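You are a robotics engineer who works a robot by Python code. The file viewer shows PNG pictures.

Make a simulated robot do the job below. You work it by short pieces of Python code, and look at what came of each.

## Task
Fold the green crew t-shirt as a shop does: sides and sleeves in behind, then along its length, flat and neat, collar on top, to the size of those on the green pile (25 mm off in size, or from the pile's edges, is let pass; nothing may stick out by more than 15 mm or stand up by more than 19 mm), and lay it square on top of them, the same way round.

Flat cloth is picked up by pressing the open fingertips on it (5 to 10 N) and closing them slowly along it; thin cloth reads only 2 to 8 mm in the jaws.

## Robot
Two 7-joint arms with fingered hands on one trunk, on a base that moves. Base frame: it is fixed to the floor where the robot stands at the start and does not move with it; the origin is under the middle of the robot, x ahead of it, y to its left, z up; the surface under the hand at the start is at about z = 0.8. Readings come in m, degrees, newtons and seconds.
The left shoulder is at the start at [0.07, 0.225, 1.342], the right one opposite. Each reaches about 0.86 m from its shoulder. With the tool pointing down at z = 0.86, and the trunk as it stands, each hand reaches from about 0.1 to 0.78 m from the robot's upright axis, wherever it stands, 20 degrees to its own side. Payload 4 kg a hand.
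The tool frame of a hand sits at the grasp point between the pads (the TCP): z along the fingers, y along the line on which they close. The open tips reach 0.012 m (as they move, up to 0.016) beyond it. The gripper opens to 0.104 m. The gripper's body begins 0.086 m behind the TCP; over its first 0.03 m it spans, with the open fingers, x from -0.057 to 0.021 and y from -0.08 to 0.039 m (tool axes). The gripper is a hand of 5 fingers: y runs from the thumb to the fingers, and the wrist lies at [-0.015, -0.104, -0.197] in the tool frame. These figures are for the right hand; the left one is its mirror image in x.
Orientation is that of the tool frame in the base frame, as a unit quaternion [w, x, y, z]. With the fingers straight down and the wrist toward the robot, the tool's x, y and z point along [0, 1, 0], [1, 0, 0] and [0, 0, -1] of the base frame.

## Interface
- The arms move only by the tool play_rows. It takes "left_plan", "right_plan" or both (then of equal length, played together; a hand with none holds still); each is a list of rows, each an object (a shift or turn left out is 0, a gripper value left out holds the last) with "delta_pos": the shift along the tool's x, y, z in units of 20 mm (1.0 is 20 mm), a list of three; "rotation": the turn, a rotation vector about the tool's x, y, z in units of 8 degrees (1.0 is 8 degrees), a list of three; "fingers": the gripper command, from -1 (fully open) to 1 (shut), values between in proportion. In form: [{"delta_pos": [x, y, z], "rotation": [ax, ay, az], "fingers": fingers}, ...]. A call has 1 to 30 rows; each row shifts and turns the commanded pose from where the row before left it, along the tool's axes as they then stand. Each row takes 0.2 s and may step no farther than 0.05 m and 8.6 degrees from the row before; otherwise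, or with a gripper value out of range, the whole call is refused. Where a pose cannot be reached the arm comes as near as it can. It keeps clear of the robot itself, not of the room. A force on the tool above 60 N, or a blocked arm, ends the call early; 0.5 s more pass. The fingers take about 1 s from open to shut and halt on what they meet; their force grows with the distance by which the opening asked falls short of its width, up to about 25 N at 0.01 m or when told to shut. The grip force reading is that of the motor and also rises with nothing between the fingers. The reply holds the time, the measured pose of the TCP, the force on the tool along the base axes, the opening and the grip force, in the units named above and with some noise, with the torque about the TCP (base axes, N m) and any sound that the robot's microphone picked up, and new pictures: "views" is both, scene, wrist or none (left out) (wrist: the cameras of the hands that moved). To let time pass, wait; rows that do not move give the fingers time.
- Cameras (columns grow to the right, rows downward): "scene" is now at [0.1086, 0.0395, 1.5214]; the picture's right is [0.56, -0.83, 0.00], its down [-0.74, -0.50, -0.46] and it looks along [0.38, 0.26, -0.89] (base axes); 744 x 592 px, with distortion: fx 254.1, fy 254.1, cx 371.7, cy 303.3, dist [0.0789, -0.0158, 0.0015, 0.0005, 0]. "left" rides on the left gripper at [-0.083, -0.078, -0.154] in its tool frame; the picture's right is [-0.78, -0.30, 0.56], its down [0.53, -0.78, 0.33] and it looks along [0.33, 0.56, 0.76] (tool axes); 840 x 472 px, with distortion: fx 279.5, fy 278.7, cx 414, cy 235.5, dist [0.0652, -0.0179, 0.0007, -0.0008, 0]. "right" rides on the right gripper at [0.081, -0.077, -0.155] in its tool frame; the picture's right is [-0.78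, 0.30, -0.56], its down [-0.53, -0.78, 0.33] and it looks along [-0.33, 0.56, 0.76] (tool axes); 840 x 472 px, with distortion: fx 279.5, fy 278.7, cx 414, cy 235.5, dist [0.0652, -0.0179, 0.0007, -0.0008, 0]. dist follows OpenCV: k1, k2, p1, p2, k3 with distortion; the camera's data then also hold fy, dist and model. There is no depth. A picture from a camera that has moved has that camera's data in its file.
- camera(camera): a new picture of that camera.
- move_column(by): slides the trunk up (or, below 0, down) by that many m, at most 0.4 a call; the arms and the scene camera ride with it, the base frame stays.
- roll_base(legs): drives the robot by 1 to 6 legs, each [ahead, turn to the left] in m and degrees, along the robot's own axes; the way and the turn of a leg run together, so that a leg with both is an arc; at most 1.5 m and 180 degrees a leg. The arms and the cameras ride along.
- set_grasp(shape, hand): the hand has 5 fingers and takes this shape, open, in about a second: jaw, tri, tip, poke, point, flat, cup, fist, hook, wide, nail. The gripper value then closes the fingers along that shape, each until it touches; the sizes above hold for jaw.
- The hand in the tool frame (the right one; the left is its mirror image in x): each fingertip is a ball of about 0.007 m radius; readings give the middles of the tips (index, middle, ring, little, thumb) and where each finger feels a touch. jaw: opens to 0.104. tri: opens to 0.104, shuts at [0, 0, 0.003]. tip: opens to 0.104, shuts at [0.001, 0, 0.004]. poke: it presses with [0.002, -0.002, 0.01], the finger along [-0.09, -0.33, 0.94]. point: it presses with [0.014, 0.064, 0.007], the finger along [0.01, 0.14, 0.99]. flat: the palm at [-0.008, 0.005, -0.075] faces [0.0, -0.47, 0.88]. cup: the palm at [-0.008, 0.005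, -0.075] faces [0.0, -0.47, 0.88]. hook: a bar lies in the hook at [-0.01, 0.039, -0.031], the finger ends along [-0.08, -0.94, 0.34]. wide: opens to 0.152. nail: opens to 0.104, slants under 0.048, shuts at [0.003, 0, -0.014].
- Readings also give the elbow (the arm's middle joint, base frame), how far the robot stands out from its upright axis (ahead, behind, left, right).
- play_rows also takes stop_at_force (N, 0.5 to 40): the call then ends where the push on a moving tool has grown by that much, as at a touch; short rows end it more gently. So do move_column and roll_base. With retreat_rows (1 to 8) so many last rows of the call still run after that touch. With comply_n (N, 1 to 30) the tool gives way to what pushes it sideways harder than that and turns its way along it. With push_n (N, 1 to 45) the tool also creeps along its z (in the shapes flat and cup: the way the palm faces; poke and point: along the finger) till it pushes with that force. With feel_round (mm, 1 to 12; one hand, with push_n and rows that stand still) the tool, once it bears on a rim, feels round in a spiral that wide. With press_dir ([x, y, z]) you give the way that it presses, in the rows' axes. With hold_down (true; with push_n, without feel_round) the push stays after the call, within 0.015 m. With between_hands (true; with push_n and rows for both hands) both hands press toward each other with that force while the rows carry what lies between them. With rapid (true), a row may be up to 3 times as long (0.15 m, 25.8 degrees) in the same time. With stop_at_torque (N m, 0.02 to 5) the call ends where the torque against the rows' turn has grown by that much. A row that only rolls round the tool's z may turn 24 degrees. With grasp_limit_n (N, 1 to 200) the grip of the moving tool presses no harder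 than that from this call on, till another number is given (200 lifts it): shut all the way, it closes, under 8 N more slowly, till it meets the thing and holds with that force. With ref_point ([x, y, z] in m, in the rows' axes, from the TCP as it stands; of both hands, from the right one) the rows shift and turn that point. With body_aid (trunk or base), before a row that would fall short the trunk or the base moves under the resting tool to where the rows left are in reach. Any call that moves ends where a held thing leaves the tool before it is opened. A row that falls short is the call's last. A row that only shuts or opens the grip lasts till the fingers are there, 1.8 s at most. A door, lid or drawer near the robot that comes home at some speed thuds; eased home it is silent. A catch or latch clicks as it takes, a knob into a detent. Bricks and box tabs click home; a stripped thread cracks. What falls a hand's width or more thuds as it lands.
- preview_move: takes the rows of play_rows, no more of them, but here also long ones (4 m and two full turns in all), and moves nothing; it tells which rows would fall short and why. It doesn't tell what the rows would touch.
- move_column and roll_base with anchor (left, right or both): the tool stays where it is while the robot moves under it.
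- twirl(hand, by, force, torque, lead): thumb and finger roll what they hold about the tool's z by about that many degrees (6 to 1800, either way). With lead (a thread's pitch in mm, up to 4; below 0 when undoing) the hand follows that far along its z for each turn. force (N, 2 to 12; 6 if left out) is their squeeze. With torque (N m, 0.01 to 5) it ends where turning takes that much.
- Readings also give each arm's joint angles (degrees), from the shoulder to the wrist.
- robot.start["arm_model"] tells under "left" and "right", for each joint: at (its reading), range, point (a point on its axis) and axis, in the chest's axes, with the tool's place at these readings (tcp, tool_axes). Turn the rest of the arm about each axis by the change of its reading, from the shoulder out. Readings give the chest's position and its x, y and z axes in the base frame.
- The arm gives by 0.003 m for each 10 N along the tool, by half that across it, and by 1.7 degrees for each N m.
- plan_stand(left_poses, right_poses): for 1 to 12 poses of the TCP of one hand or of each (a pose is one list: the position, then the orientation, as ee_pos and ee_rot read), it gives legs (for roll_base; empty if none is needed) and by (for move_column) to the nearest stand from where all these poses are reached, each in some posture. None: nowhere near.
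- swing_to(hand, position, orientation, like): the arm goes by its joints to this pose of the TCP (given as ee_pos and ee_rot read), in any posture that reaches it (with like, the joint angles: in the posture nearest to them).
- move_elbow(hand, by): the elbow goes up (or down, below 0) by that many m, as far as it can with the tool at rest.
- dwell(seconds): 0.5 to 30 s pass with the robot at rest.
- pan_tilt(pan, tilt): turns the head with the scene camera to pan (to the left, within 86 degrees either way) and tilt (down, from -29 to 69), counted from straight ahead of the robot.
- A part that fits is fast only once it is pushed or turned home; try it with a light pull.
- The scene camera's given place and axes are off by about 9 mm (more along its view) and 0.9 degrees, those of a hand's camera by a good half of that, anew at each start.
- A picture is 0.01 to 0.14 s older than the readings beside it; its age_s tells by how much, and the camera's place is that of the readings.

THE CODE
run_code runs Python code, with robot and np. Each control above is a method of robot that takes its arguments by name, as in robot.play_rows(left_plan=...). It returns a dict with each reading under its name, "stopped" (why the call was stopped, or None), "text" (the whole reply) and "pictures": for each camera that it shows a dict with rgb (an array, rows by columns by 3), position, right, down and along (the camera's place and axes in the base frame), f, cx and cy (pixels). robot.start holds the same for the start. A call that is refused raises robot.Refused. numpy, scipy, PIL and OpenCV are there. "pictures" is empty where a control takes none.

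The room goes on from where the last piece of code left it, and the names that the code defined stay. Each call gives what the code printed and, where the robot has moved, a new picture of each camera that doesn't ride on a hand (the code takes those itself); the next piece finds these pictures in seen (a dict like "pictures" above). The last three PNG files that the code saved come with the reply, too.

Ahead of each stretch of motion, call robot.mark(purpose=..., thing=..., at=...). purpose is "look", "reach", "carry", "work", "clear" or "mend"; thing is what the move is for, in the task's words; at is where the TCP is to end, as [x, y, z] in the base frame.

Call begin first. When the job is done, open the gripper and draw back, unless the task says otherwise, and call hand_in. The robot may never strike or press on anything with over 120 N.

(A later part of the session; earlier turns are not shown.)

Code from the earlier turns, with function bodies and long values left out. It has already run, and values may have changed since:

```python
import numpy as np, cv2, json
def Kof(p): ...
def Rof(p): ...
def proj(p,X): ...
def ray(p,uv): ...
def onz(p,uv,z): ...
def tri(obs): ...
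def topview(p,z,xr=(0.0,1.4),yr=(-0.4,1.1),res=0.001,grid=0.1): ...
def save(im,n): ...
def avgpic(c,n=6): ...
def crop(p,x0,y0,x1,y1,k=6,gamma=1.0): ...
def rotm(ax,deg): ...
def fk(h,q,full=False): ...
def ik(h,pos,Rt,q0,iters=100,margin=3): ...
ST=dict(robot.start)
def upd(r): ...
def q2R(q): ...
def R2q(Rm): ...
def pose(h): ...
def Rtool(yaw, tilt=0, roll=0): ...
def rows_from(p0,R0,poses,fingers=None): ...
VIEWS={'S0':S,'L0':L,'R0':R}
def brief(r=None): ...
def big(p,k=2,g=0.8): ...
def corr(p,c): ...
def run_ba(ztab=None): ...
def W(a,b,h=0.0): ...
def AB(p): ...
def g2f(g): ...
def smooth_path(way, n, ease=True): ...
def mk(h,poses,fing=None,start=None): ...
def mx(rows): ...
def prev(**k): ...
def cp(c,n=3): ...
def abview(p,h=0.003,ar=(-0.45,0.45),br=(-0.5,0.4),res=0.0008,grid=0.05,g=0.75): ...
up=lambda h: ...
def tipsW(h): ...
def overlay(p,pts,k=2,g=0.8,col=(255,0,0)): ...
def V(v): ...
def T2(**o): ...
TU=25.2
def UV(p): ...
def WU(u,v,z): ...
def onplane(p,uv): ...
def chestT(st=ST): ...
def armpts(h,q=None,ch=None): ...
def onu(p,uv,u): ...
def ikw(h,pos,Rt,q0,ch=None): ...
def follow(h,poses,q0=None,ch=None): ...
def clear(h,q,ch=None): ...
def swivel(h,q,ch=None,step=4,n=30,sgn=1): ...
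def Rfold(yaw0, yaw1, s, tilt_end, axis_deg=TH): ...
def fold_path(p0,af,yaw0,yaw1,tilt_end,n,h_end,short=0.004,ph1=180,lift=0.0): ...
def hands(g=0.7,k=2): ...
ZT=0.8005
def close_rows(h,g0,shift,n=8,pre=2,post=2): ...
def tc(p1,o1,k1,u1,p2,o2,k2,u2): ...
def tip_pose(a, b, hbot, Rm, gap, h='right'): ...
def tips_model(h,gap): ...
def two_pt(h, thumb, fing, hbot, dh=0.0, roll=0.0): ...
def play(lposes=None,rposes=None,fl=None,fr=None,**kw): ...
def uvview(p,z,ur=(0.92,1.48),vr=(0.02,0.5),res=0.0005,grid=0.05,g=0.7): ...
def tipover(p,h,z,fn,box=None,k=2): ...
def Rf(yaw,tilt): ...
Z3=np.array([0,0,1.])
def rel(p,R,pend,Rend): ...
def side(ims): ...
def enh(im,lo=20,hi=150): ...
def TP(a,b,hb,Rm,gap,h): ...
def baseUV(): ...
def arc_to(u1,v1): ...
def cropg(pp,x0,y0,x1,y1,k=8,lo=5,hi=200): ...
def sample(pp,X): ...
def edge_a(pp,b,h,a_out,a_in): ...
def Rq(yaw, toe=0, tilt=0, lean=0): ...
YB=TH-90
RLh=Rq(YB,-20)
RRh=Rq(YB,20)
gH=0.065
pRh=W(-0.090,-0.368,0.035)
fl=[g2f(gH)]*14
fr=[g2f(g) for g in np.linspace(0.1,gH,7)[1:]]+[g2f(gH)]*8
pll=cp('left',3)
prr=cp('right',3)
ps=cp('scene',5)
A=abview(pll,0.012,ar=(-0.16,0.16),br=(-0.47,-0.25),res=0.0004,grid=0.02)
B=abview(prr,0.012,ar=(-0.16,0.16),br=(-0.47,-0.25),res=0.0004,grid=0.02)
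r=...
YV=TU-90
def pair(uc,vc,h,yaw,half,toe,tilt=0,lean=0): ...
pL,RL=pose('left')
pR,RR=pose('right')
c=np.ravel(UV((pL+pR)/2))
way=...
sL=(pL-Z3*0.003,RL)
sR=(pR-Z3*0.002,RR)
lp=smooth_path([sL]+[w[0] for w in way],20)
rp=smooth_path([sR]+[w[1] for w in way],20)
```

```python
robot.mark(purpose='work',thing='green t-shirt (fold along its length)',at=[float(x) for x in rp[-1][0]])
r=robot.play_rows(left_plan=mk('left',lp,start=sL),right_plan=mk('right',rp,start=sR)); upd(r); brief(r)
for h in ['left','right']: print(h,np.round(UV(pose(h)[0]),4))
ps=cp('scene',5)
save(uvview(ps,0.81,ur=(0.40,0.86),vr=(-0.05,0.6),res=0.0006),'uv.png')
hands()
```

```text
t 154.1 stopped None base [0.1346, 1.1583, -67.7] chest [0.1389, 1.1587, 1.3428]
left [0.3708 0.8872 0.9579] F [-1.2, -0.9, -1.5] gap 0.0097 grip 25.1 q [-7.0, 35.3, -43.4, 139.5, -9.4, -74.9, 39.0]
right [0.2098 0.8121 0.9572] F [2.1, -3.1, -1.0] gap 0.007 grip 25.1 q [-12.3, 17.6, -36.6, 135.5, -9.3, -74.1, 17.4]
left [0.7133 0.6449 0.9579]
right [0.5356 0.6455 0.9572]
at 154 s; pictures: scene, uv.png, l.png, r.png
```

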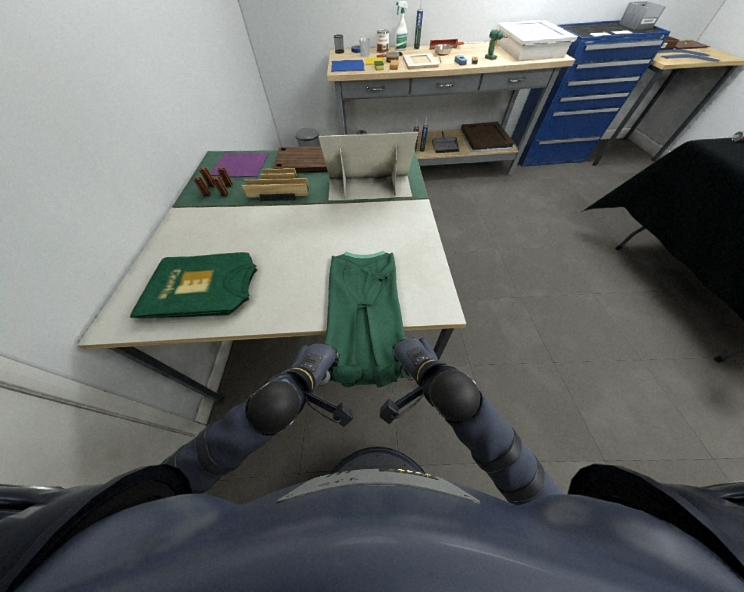

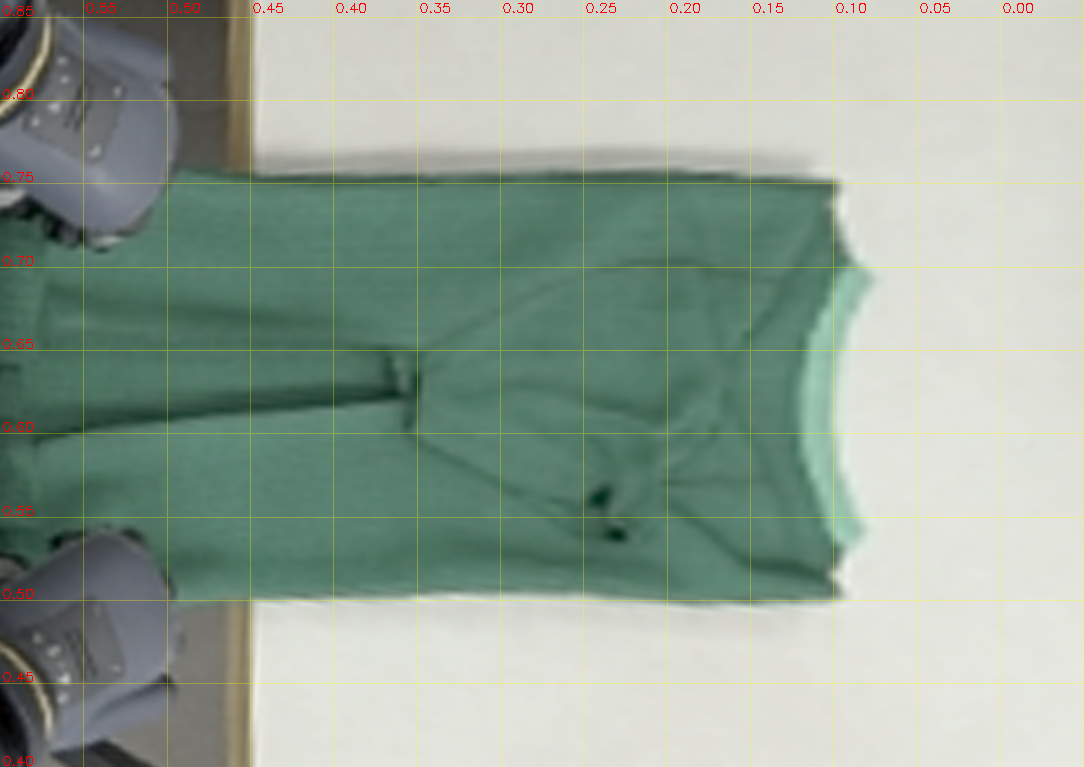

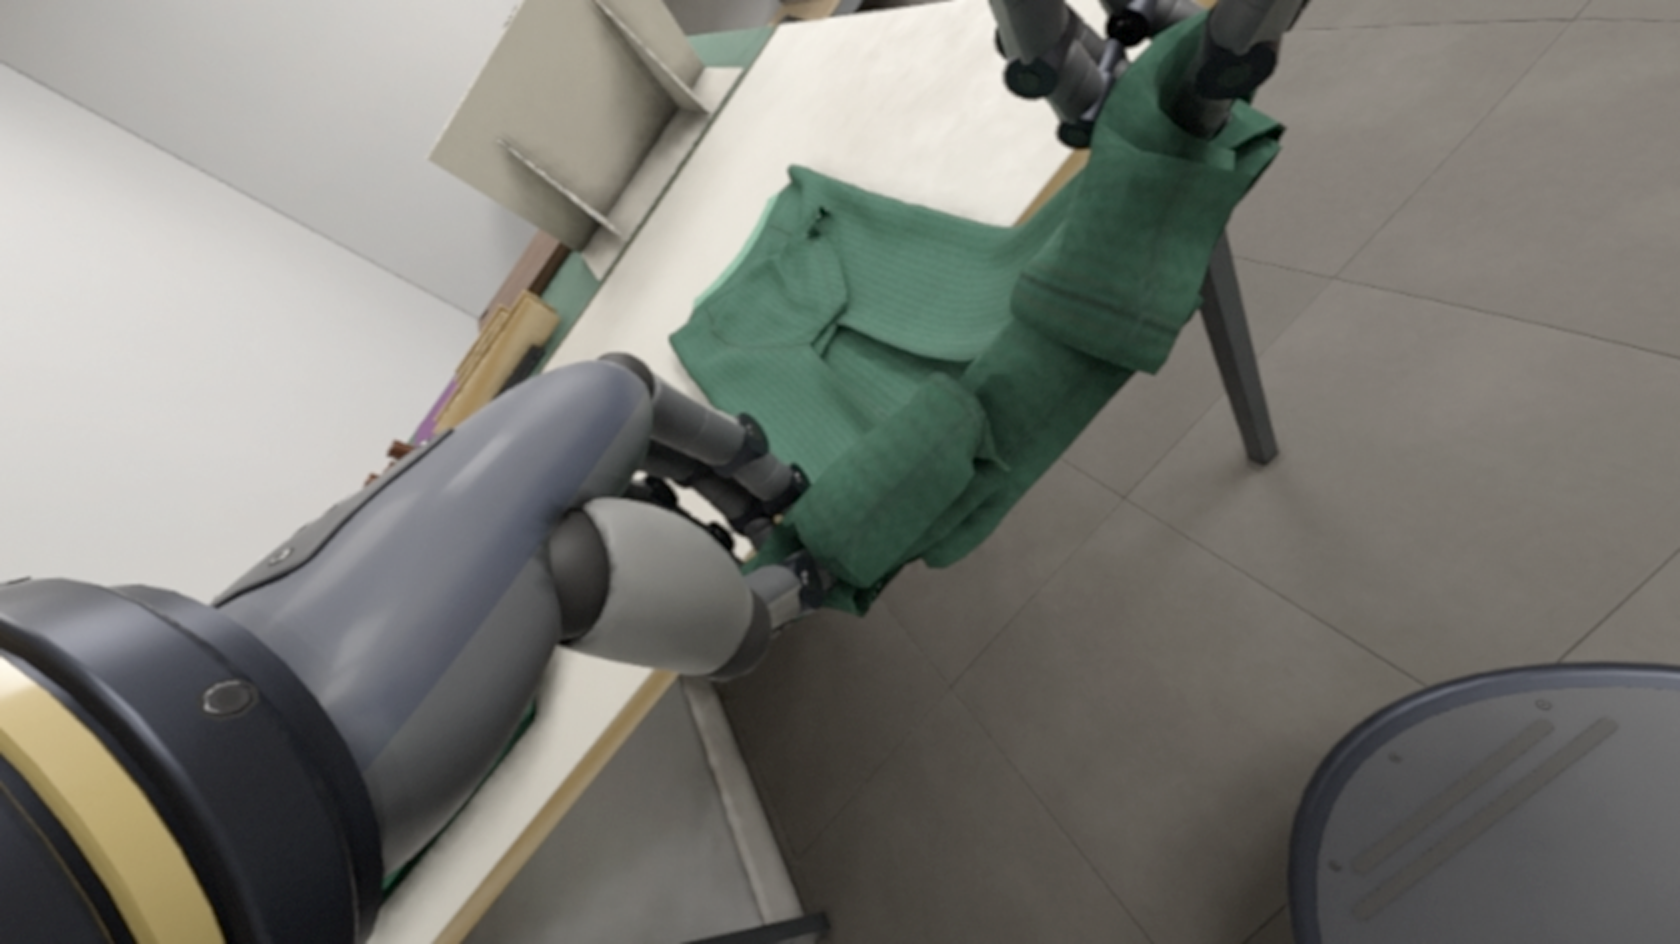

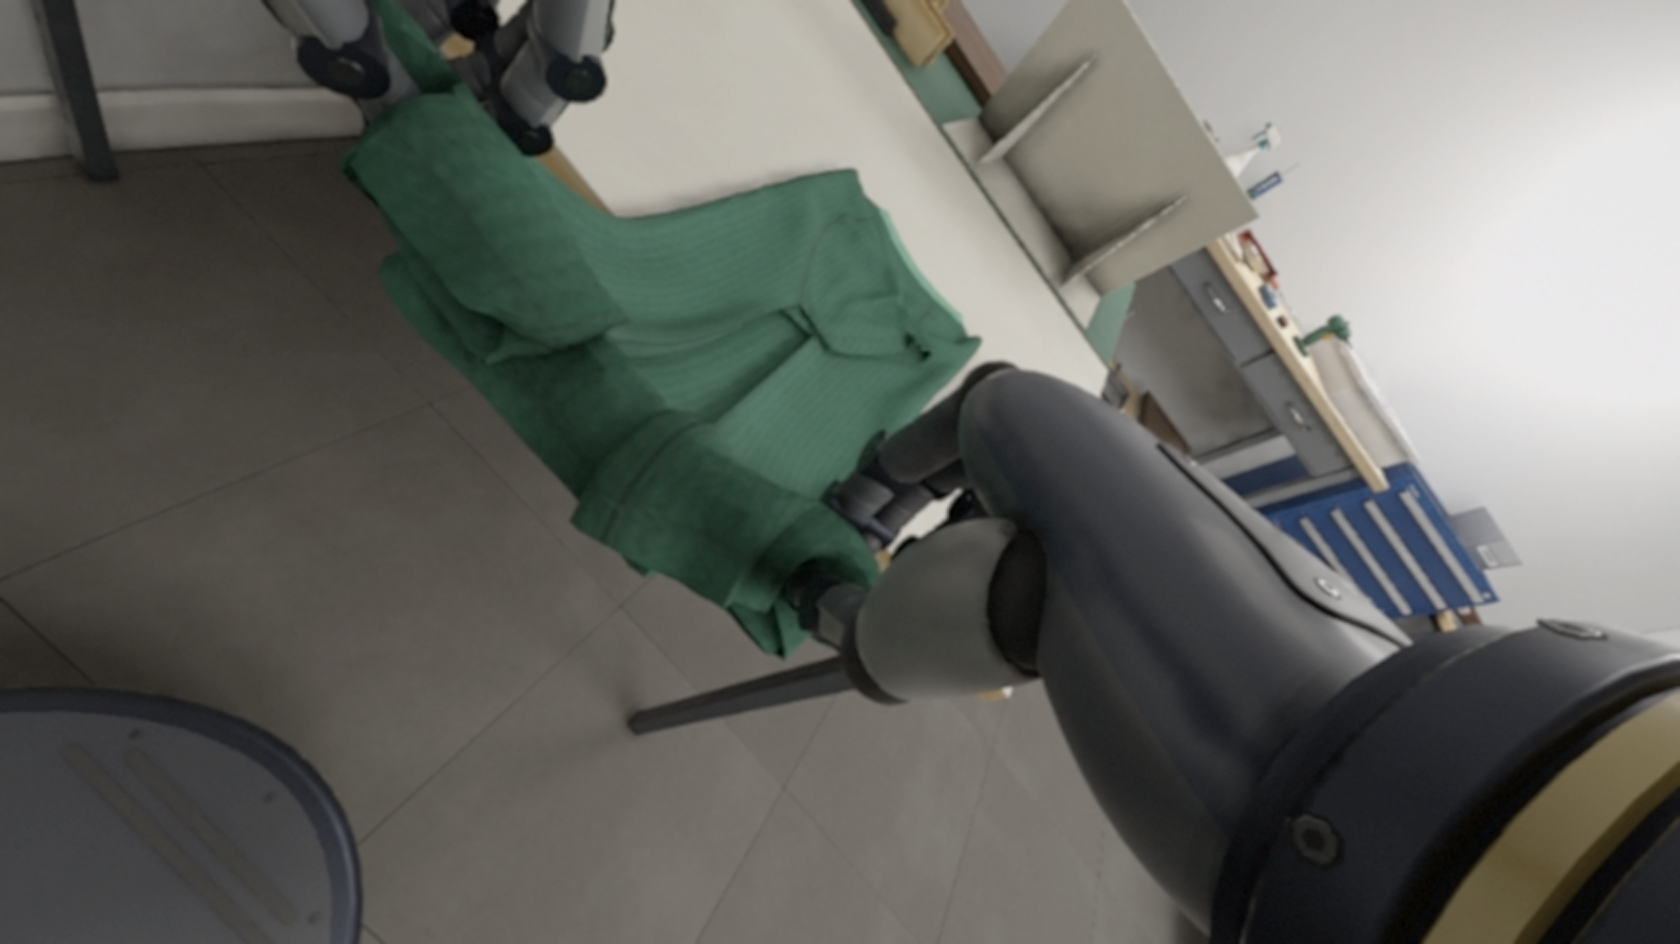

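```python
uc=0.6255
w=[pair(uc,0.686,0.183,YV,0.089,20,4)]
lp=smooth_path([pose('left')]+[x[0] for x in w],6); rp=smooth_path([pose('right')]+[x[1] for x in w],6)
print(prev(left_plan=mk('left',lp),right_plan=mk('right',rp)))
w=[pair(uc,0.695,0.16,YV,0.089,20,0)]
lp2=smooth_path([pose('left')]+[x[0] for x in w],6); rp2=smooth_path([pose('right')]+[x[1] for x in w],6)
print(prev(left_plan=mk('left',lp2),right_plan=mk('right',rp2)))
```

```text
{'left_plan': (np.float64(0.01), np.float64(0.7)), 'right_plan': (np.float64(0.01), np.float64(0.7))} left hand would fall short: row 4, 5, 6 (row 4: joint 4 at its end (1 is at the shoulder); short by 0.008 m and 1.0 degrees; the last pose is in reach with the trunk moved by 0.05 m; with body_aid the robot looks for a place from which the rows are in reach)
left fingertips at the last pose, as now bent (base frame): [[0.35, 0.91, 0.98], [0.367, 0.913, 0.981], [0.383, 0.919, 0.984], [0.398, 0.921, 0.997], [0.351, 0.929, 0.983]]
right fingertips at the last pose, as now bent (base frame): [[0.205, 0.841, 0.979], [0.195, 0.831, 0.981], [0.179, 0.824, 0.983], [0.167, 0.814, 0.997], [0.191, 0.852, 0.983]]
None
{'left_plan': (np.float64(0.01), np.float64(1.5)), 'right_plan': (np.float64(0.01), np.float64(1.5))} left hand would fall short: row 6 (row 6: joint 4 at its end (1 is at the shoulder); short by 0.007 m and 1.0 degrees; the last pose is in reach with the trunk moved by 0.05 m; with body_aid the robot looks for a place from which the rows are in reach)
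left fingertips at the last pose, as now bent (base frame): [[0.346, 0.919, 0.957], [0.363, 0.921, 0.957], [0.379, 0.928, 0.96], [0.394, 0.928, 0.973], [0.347, 0.937, 0.961]]
right fingertips at the last pose, as now bent (base frame): [[0.202, 0.849, 0.955], [0.191, 0.84, 0.956], [0.175, 0.833, 0.959], [0.164, 0.821, 0.972], [0.187, 0.86, 0.96]]
None
at 154 s; pictures: scene
```

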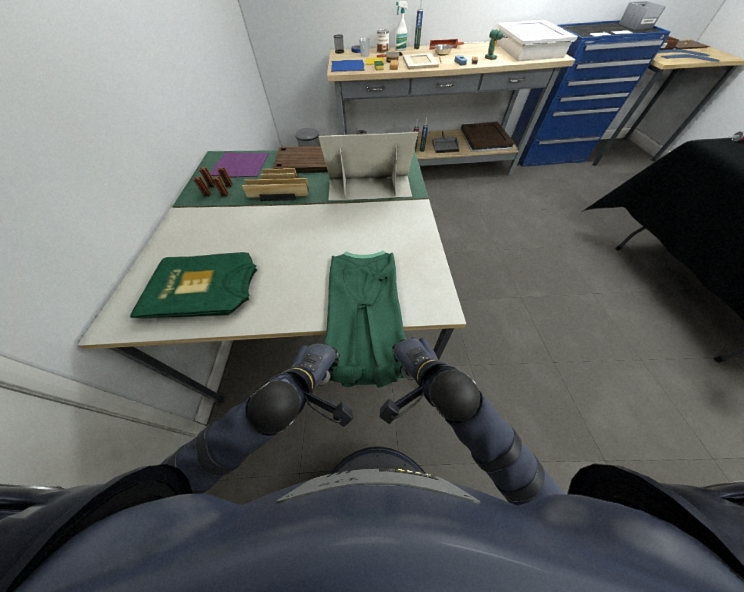

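```python
w=[pair(uc,0.690,0.168,YV,0.089,20,-10)]
lp=smooth_path([pose('left')]+[x[0] for x in w],7); rp=smooth_path([pose('right')]+[x[1] for x in w],7)
t=robot.preview_move(left_plan=mk('left',lp),right_plan=mk('right',rp))['text']; print(t[:300])
if t.startswith('every row'):
    robot.mark(purpose='work',thing='green t-shirt (fold along its length)',at=[float(x) for x in rp[-1][0]])
    r=play(lp,rp); brief(r)
    ps=cp('scene',5)
    save(uvview(ps,0.805,ur=(0.40,0.86),vr=(-0.05,0.6),res=0.0006),'uv.png')
    hands()
```

```text
every row is in reach
left fingertips at the last pose, as now bent (base frame): [[0.348, 0.915, 0.963], [0.365, 0.918, 0.962], [0.381, 0.924, 0.965], [0.397, 0.922, 0.976], [0.35, 0.932, 0.969]]
right fingertips at the last pose, as now bent (base frame): [[0.203, 0.845, 0.961], [0.193, 0.836, 0.9
t 156.2 stopped None base [0.1346, 1.1583, -67.7] chest [0.1389, 1.1583, 1.3428]
left [0.3532 0.9287 0.9691] F [0.3, -1.3, -0.2] gap 0.0092 grip 25.2 q [-2.8, 32.7, -39.2, 143.2, 10.5, -93.0, 37.3]
right [0.1914 0.8517 0.9682] F [1.6, -2.1, -2.0] gap 0.0069 grip 24.9 q [-7.7, 13.0, -33.6, 138.4, 3.1, -97.2, 15.8]
at 157 s; pictures: scene, uv.png, l.png, r.png
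```

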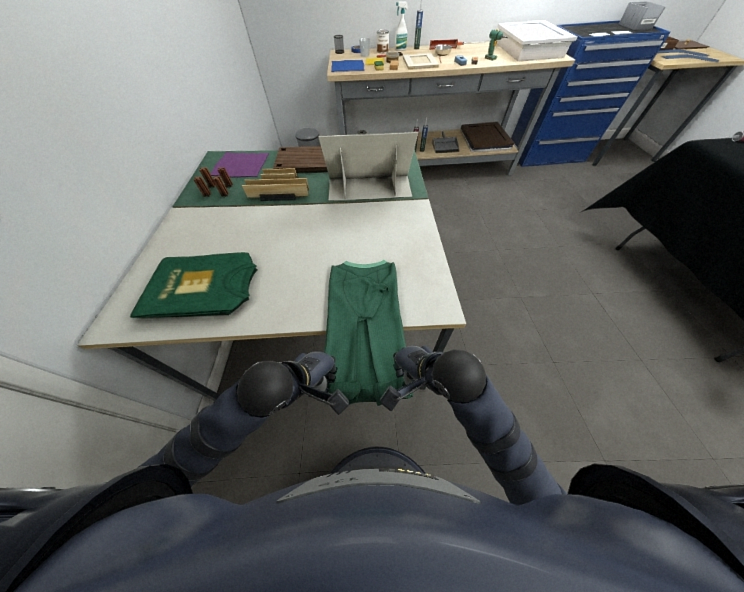

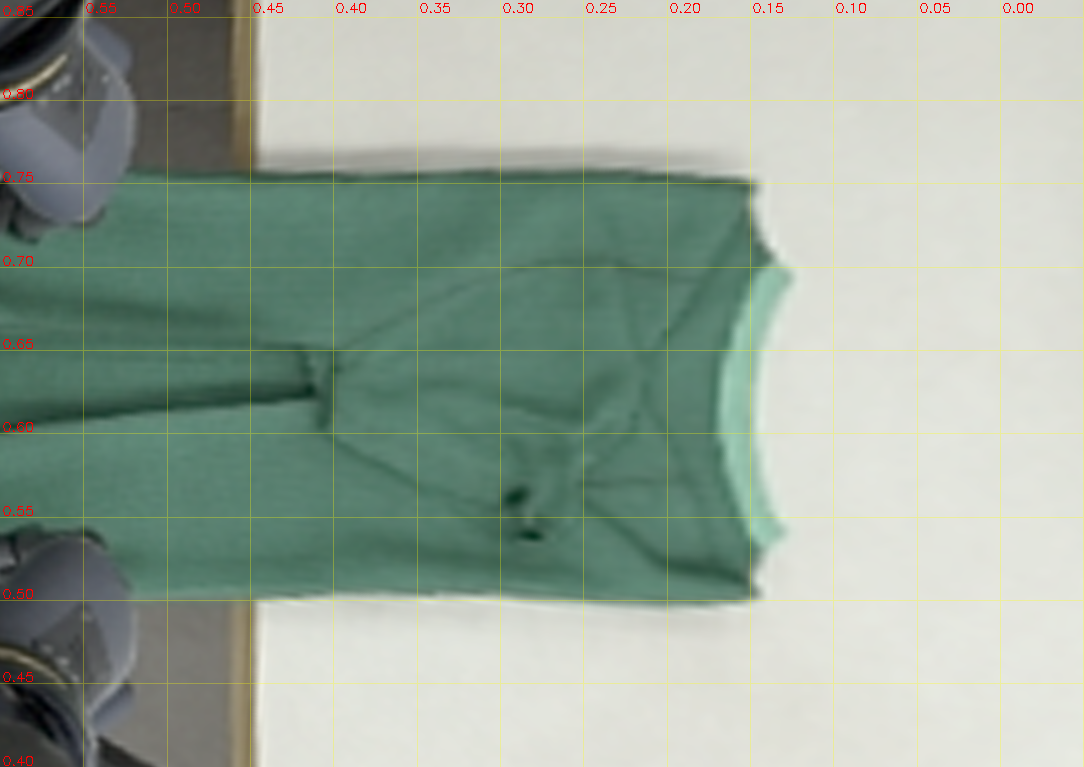

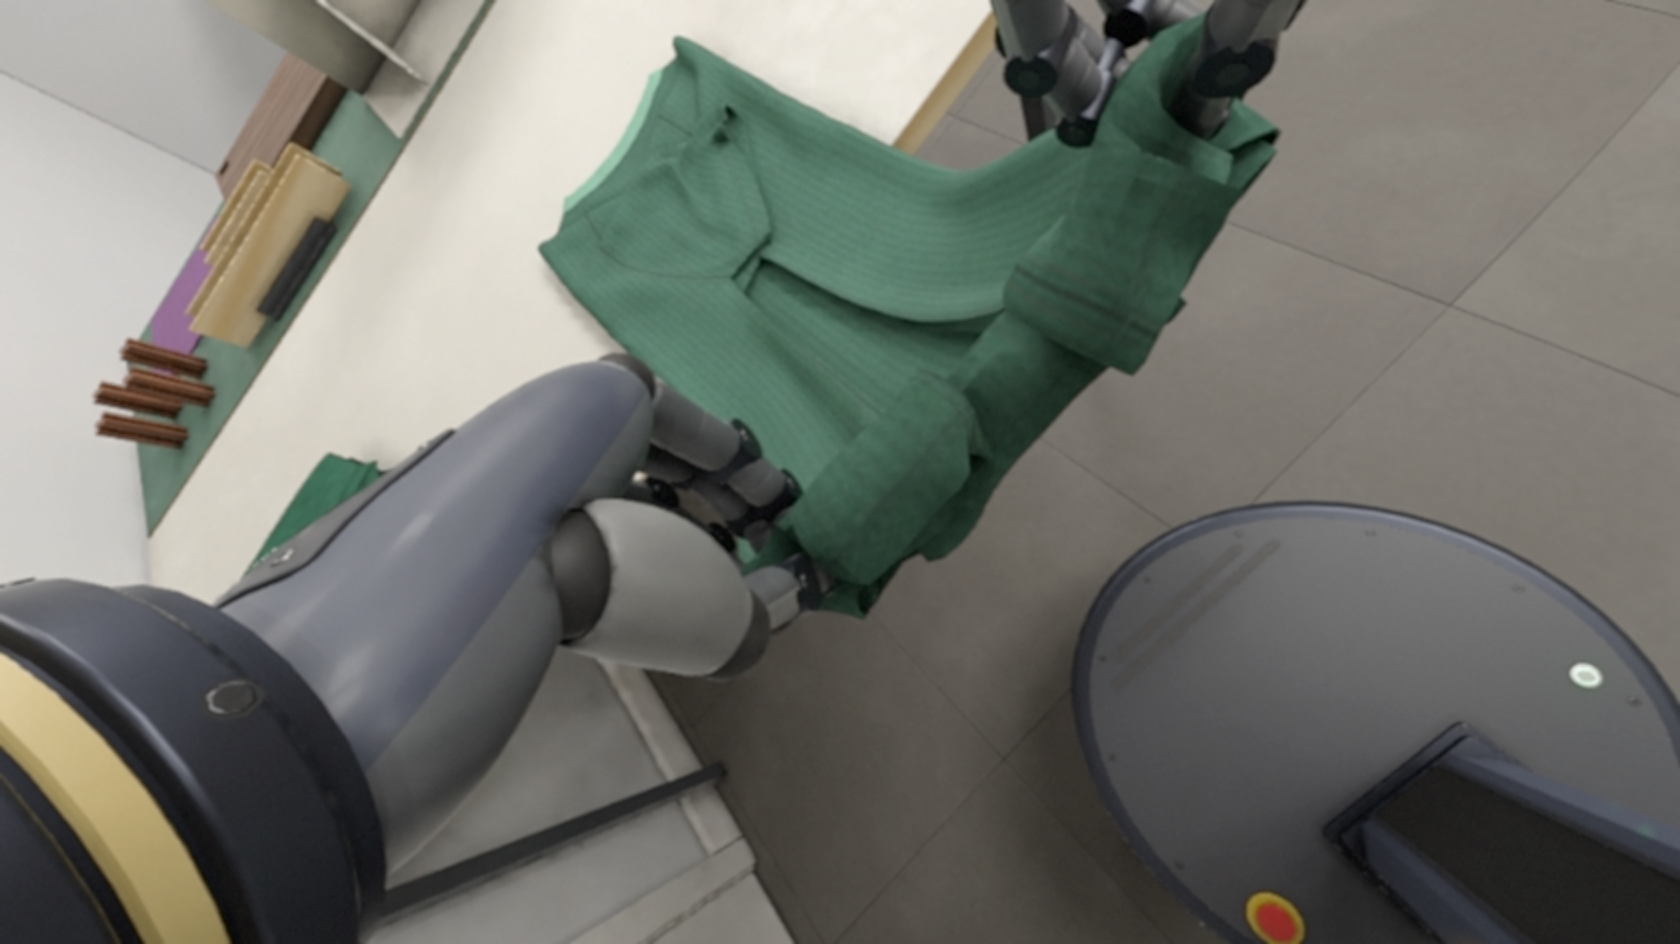

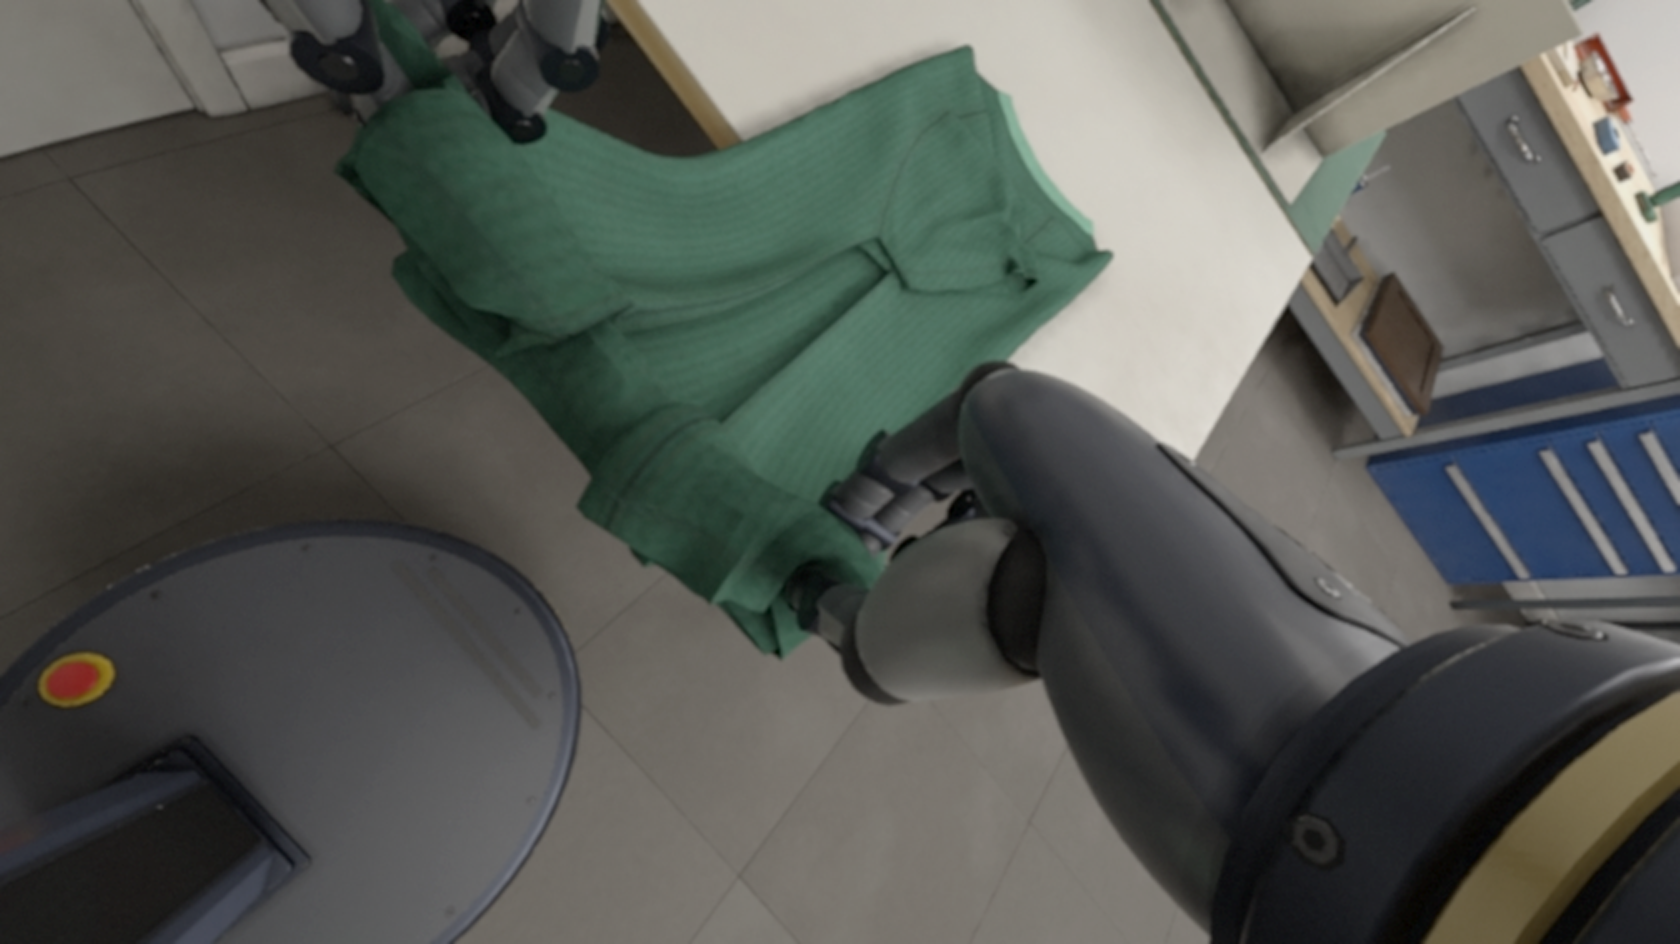

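```python
ch0=chestT(); print(type(ch0), ch0 if not isinstance(ch0,tuple) else [np.round(x,3) for x in ch0])
def chest_at(u,v,hd,z):
    a=np.radians(hd+TU); Rm=np.array([[np.cos(a),-np.sin(a),0],[np.sin(a),np.cos(a),0],[0,0,1]])
    return (WU(u,v,z),Rm)
print(chest_at(*baseUV(),1.343))
print(np.round(armpts('right',np.array(ST['right_joint angles'])),3))
```

```text
<class 'tuple'> [array([0.139, 1.158, 1.343]), array([[ 0.378,  0.926,  0.   ],
       [-0.926,  0.378, -0.   ],
       [-0.   ,  0.   ,  1.   ]])]
(array([0.1346, 1.1583, 1.343 ]), array([[ 0.37945616,  0.92520972,  0.        ],
       [-0.92520972,  0.37945616,  0.        ],
       [ 0.        ,  0.        ,  1.        ]]))
[[ 0.022  1.035  1.343]
 [-0.043  1.009  1.343]
 [-0.069  1.012  1.247]
 [-0.112  1.01   1.02 ]
 [-0.031  0.963  1.059]
 [ 0.122  0.882  1.179]
 [ 0.142  0.866  1.13 ]
 [ 0.191  0.852  0.968]]
at 157 s; pictures: none, as the robot has not moved
```

```python
u0,v0,h0=baseUV()
def test(ways,ch,q0=None,n=12,show=True):
    out={}
    for i,h in enumerate(['left','right']):
        q=np.array(ST[h+'_joint angles']) if q0 is None else q0[h]
        poses=[]
        for a,b in zip(ways[:-1],ways[1:]): poses+=smooth_path([a[i],b[i]],n)
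        qs=follow(h,poses,q,ch)
        if show:
            for k in range(n-1,len(qs),n): print('  ',h,np.round(qs[k][0]).astype(int),'err %.4f'%max(float(e) for _,e in qs[k-n+1:k+1]))
        out[h]=qs[-1][0]
    return out
cur=(pose('left'),pose('right'))
for z in (1.25,1.17,1.10):
    print('trunk',z)
    ch=chest_at(u0,v0,h0,z)
    q=test([cur,pair(uc,0.42,0.205,YV,0.089,20,-10)],chestT(),show=False)
    ways=[pair(uc,0.42,0.205,YV,0.089,20,-10),pair(uc,0.42,0.204,YV,0.089,20,-10),pair(uc,0.25,0.05,YV,0.089,20,-12),pair(uc,0.45,0.14,YV,0.11,10,40,-6),pair(uc,0.52,0.03,YV,0.098,0,78,-11),pair(uc,0.46,0.008,YV,0.098,0,78,-11),pair(uc,0.42,0.25,YV,0.098,0,40,-11),pair(uc,0.45,0.42,YV,0.098,0,25,-11)]
    test(ways,ch,q)
```

```text
trunk 1.25
   left [  44   20  -29  101   36 -101   21] err 0.0002
   left [ 70  -2 -30   7  39 -52 -15] err 0.0005
   left [ -2  22 -23 122 -16 -41  34] err 0.0001
   left [-16 -18  14  79 -34  58  21] err 0.0001
   left [ -4 -15  16  65 -32  60  18] err 0.0001
   left [ 14  22 -24 128  -8 -60  41] err 0.0002
   left [  51   14  -18  130   17 -111   36] err 0.0000
   right [  42   -1  -21   94   18 -105    7] err 0.0002
   right [ 71 -10 -43   5  47 -49 -12] err 0.0244
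   right [  35  -10   72    5   90  -85 -169] err 0.2179
   right [  22  -11   78    5   90 -106 -169] err 0.2109
   right [  27  -10   77    5   90  -96 -169] err 0.0785
   right [  45  -16   84    5   90  -84 -169] err 0.2532
   right [  58  -20   42    5  137  -78 -169] err 0.3741
trunk 1.17
   left [  54   18  -27  100   40 -110   22] err 0.0002
   left [ 66   5 -31  34  36 -70  -4] err 0.0001
   left [  8  27 -25 131  -9 -57  34] err 0.0001
   left [-23 -20  10  99 -40  46  29] err 0.0002
   left [-11 -18  12  87 -39  46  27] err 0.0001
   left [ 27  22 -24 132   0 -75  39] err 0.0002
   left [  73   26  -28  123   36 -112   51] err 0.0000
   right [  54    3  -25   93   29 -112   15] err 0.0002
   right [ 76 -10 -27  10  32 -59 -10] err 0.0448
   right [ 12  16 -30 126 -10 -57  26] err 0.0001
   right [-21 -20   2  96 -40  44  25] err 0.0001
   right [ -9 -19   5  83 -38  45  23] err 0.0001
   right [ 29  11 -29 126  -4 -74  34] err 0.0002
   right [  72   12  -29  118   27 -112   46] err 0.0001
trunk 1.1
   left [  67   22  -33   97   52 -112   29] err 0.0002
   left [ 72   9 -40  40  45 -76   2] err 0.0000
   left [ 26  39 -34 137  -1 -70  46] err 0.0001
   left [ -14   28  -34  114 -119  -44  129] err 0.0002
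   left [  -4   26  -35  102 -119  -43  135] err 0.0001
   left [ 42  26 -26 133   8 -86  43] err 0.0001
   left [  87   27  -32  114   45 -112   54] err 0.0000
   right [  68   10  -34   90   45 -112   26] err 0.0002
   right [ 83  -9 -36   9  43 -65  -9] err 0.0002
   right [ 30  26 -40 131  -3 -71  40] err 0.0001
   right [  -7   23  -41  110 -120  -40  128] err 0.0002
   right [   2   20  -42   98 -121  -41  134] err 0.0001
   right [ 44  14 -32 127   3 -85  39] err 0.0001
   right [  86   14  -32  109   37 -112   50] err 0.0000
at 157 s; pictures: none, as the robot has not moved
```

```python
w=[pair(uc,0.60,0.215,YV,0.089,20,-8),pair(uc,0.50,0.228,YV,0.089,20,-6),pair(uc,0.41,0.20,YV,0.089,20,-4)]
lp=smooth_path([pose('left')]+[x[0] for x in w],15); rp=smooth_path([pose('right')]+[x[1] for x in w],15)
t=robot.preview_move(left_plan=mk('left',lp),right_plan=mk('right',rp))['text']; print(t[:400])
if t.startswith('every row'):
    robot.mark(purpose='work',thing='green t-shirt (fold along its length)',at=[float(x) for x in pair(uc,0.25,0.05,YV,0.089,20,0)[1][0]])
    r=play(lp,rp); brief(r)
    r=robot.move_column(by=-0.18,anchor='both'); upd(r); brief(r)
    for h in ['left','right']: print(h,np.round(UV(pose(h)[0]),4))
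    hands()
```

```text
every row is in reach
left fingertips at the last pose, as now bent (base frame): [[0.47, 0.662, 0.996], [0.484, 0.665, 0.997], [0.5, 0.67, 0.998], [0.516, 0.67, 1.011], [0.47, 0.68, 1.001]]
right fingertips at the last pose, as now bent (base frame): [[0.322, 0.592, 0.996], [0.311, 0.583, 0.996], [0.296, 0.575, 1.0], [0.285, 0.563, 1.011], [0.308, 0.603, 1.0]]
t 160.3 stopped None base [0.1346, 1.1583, -67.7] chest [0.1389, 1.1588, 1.3422]
left [0.4714 0.6757 1.0006] F [-0.7, -0.9, -0.1] gap 0.0091 grip 25.1 q [32.3, 20.6, -31.1, 98.9, 26.7, -83.0, 18.0]
right [0.3105 0.5994 1.0014] F [1.0, 0.2, -1.4] gap 0.0069 grip 25.3 q [37.2, 12.7, -36.8, 92.2, 25.1, -81.9, 16.7]
t 163.4 stopped None base [0.1346, 1.1583, -67.7] chest [0.1391, 1.1582, 1.1656]
left [0.4722 0.6746 1.001 ] F [-0.1, -1.4, -0.3] gap 0.0091 grip 25.4 q [51.8, 18.0, -26.5, 103.7, 35.8, -106.7, 21.3]
right [0.3108 0.5991 1.0019] F [0.5, 0.2, -1.3] gap 0.0069 grip 25.3 q [55.1, 9.2, -31.1, 97.1, 33.0, -104.6, 19.7]
left [0.7145 0.4093 1.001 ]
right [0.5363 0.4097 1.0019]
at 164 s; pictures: scene, l.png, r.png
```

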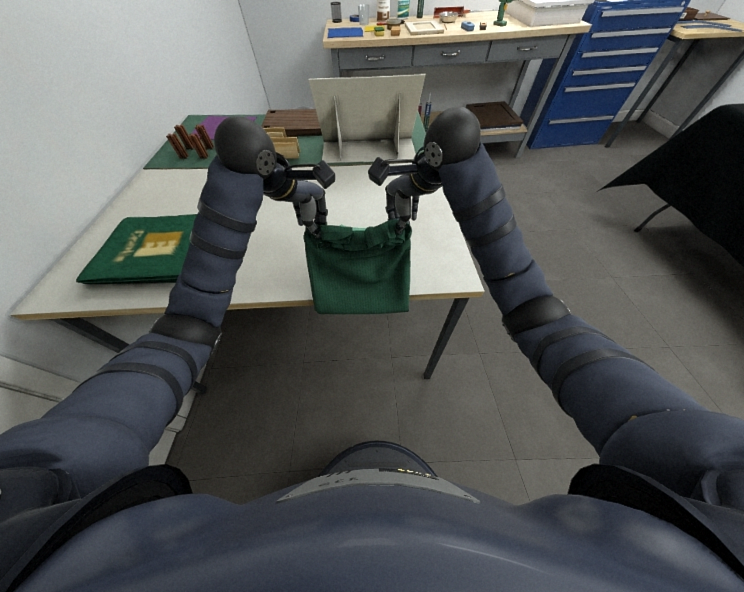

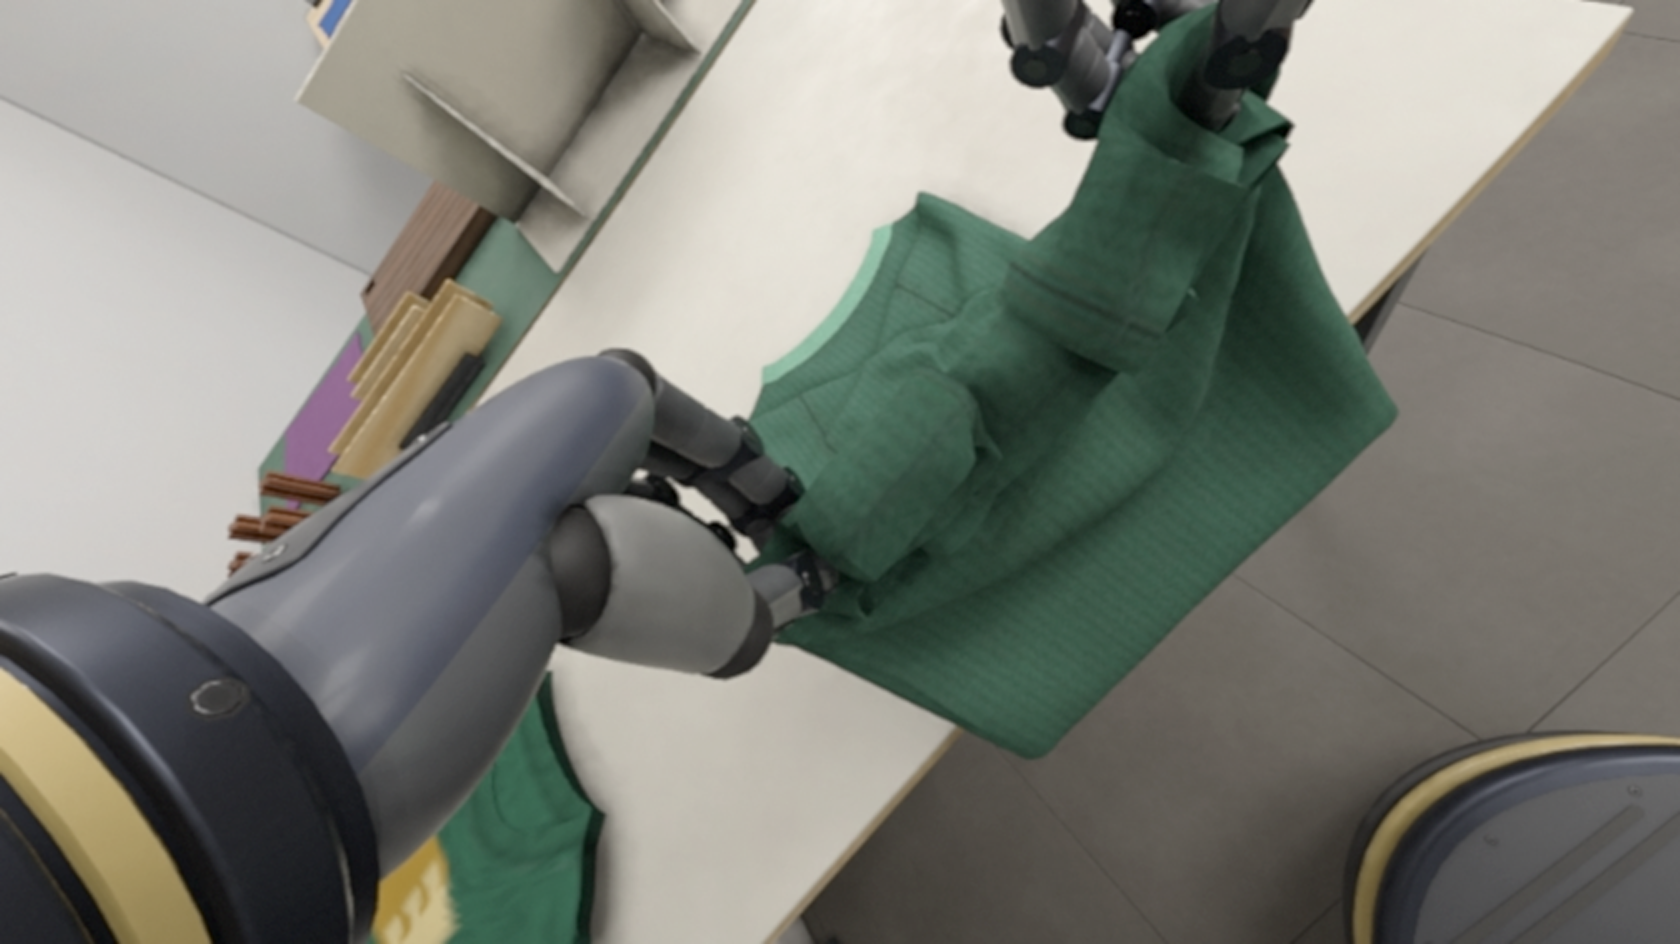

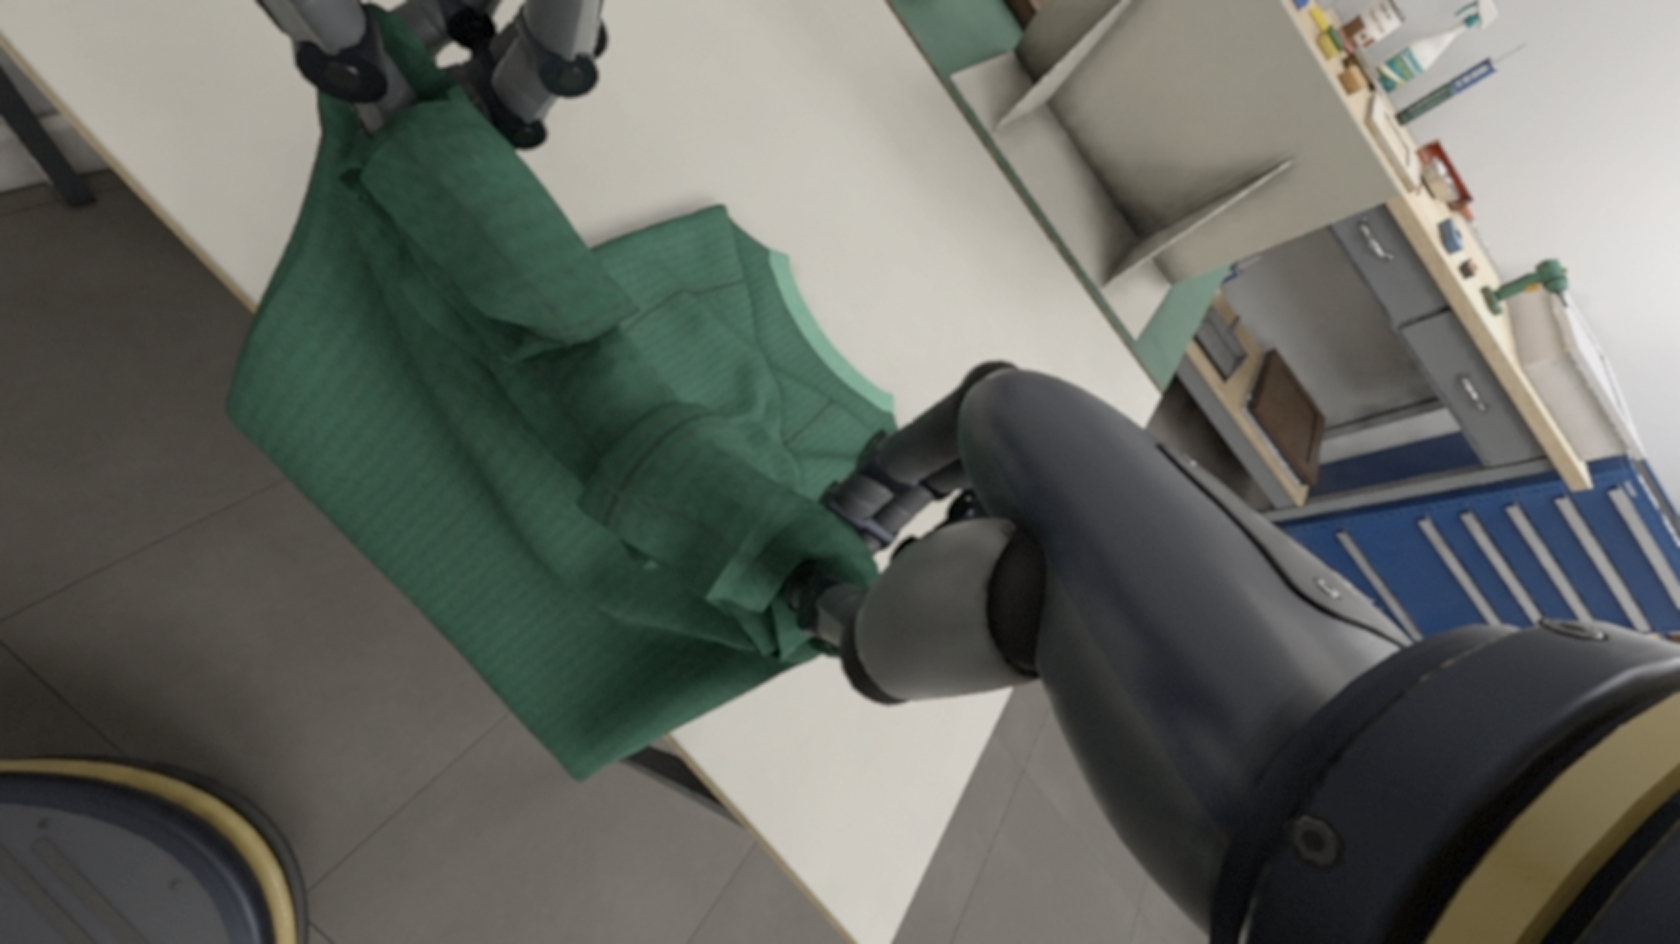

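```python
w=[pair(uc,0.335,0.15,YV,0.089,20,-2),pair(uc,0.272,0.072,YV,0.089,20,0)]
lp=smooth_path([pose('left')]+[x[0] for x in w],11); rp=smooth_path([pose('right')]+[x[1] for x in w],11)
t=robot.preview_move(left_plan=mk('left',lp),right_plan=mk('right',rp))['text']; print(t[:400])
if t.startswith('every row'):
    r=play(lp,rp); brief(r)
    for h in ['left','right']: print(h,np.round(UV(pose(h)[0]),4))
    ps=cp('scene',5); pll=cp('left',3); prr=cp('right',3)
    save(side([uvview(x,0.812,ur=(0.44,0.82),vr=(0.08,0.56),res=0.0008) for x in (ps,pll,prr)]),'uv.png')
    save(big(pll,2,0.7),'l.png'); save(big(prr,2,0.7),'r.png')
    for x in (ps,pll,prr): print(np.round(UV(np.array(x['position'])),3))
```

```text
every row is in reach
left fingertips at the last pose, as now bent (base frame): [[0.529, 0.537, 0.868], [0.543, 0.54, 0.869], [0.559, 0.545, 0.872], [0.575, 0.546, 0.885], [0.529, 0.555, 0.872]]
right fingertips at the last pose, as now bent (base frame): [[0.381, 0.467, 0.868], [0.37, 0.458, 0.868], [0.355, 0.45, 0.872], [0.344, 0.439, 0.884], [0.367, 0.478, 0.871]]
t 166.3 stopped None base [0.1346, 1.1583, -67.7] chest [0.139, 1.1585, 1.1625]
left [0.5313 0.5511 0.8726] F [-0.5, -0.2, 1.0] gap 0.0082 grip 24.7 q [52.6, 12.7, -30.7, 67.5, 29.4, -73.1, 6.3]
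right [0.3696 0.4747 0.8717] F [1.4, -1.8, -0.8] gap 0.0069 grip 24.8 q [59.3, 5.4, -40.4, 57.1, 33.1, -67.6, 7.8]
left [0.7154 0.2724 0.8726]
right [0.5365 0.2722 0.8717]
[0.611 0.873 1.368]
[0.662 0.38  1.016]
[0.584 0.364 1.023]
at 167 s; pictures: scene, uv.png, l.png, r.png
```

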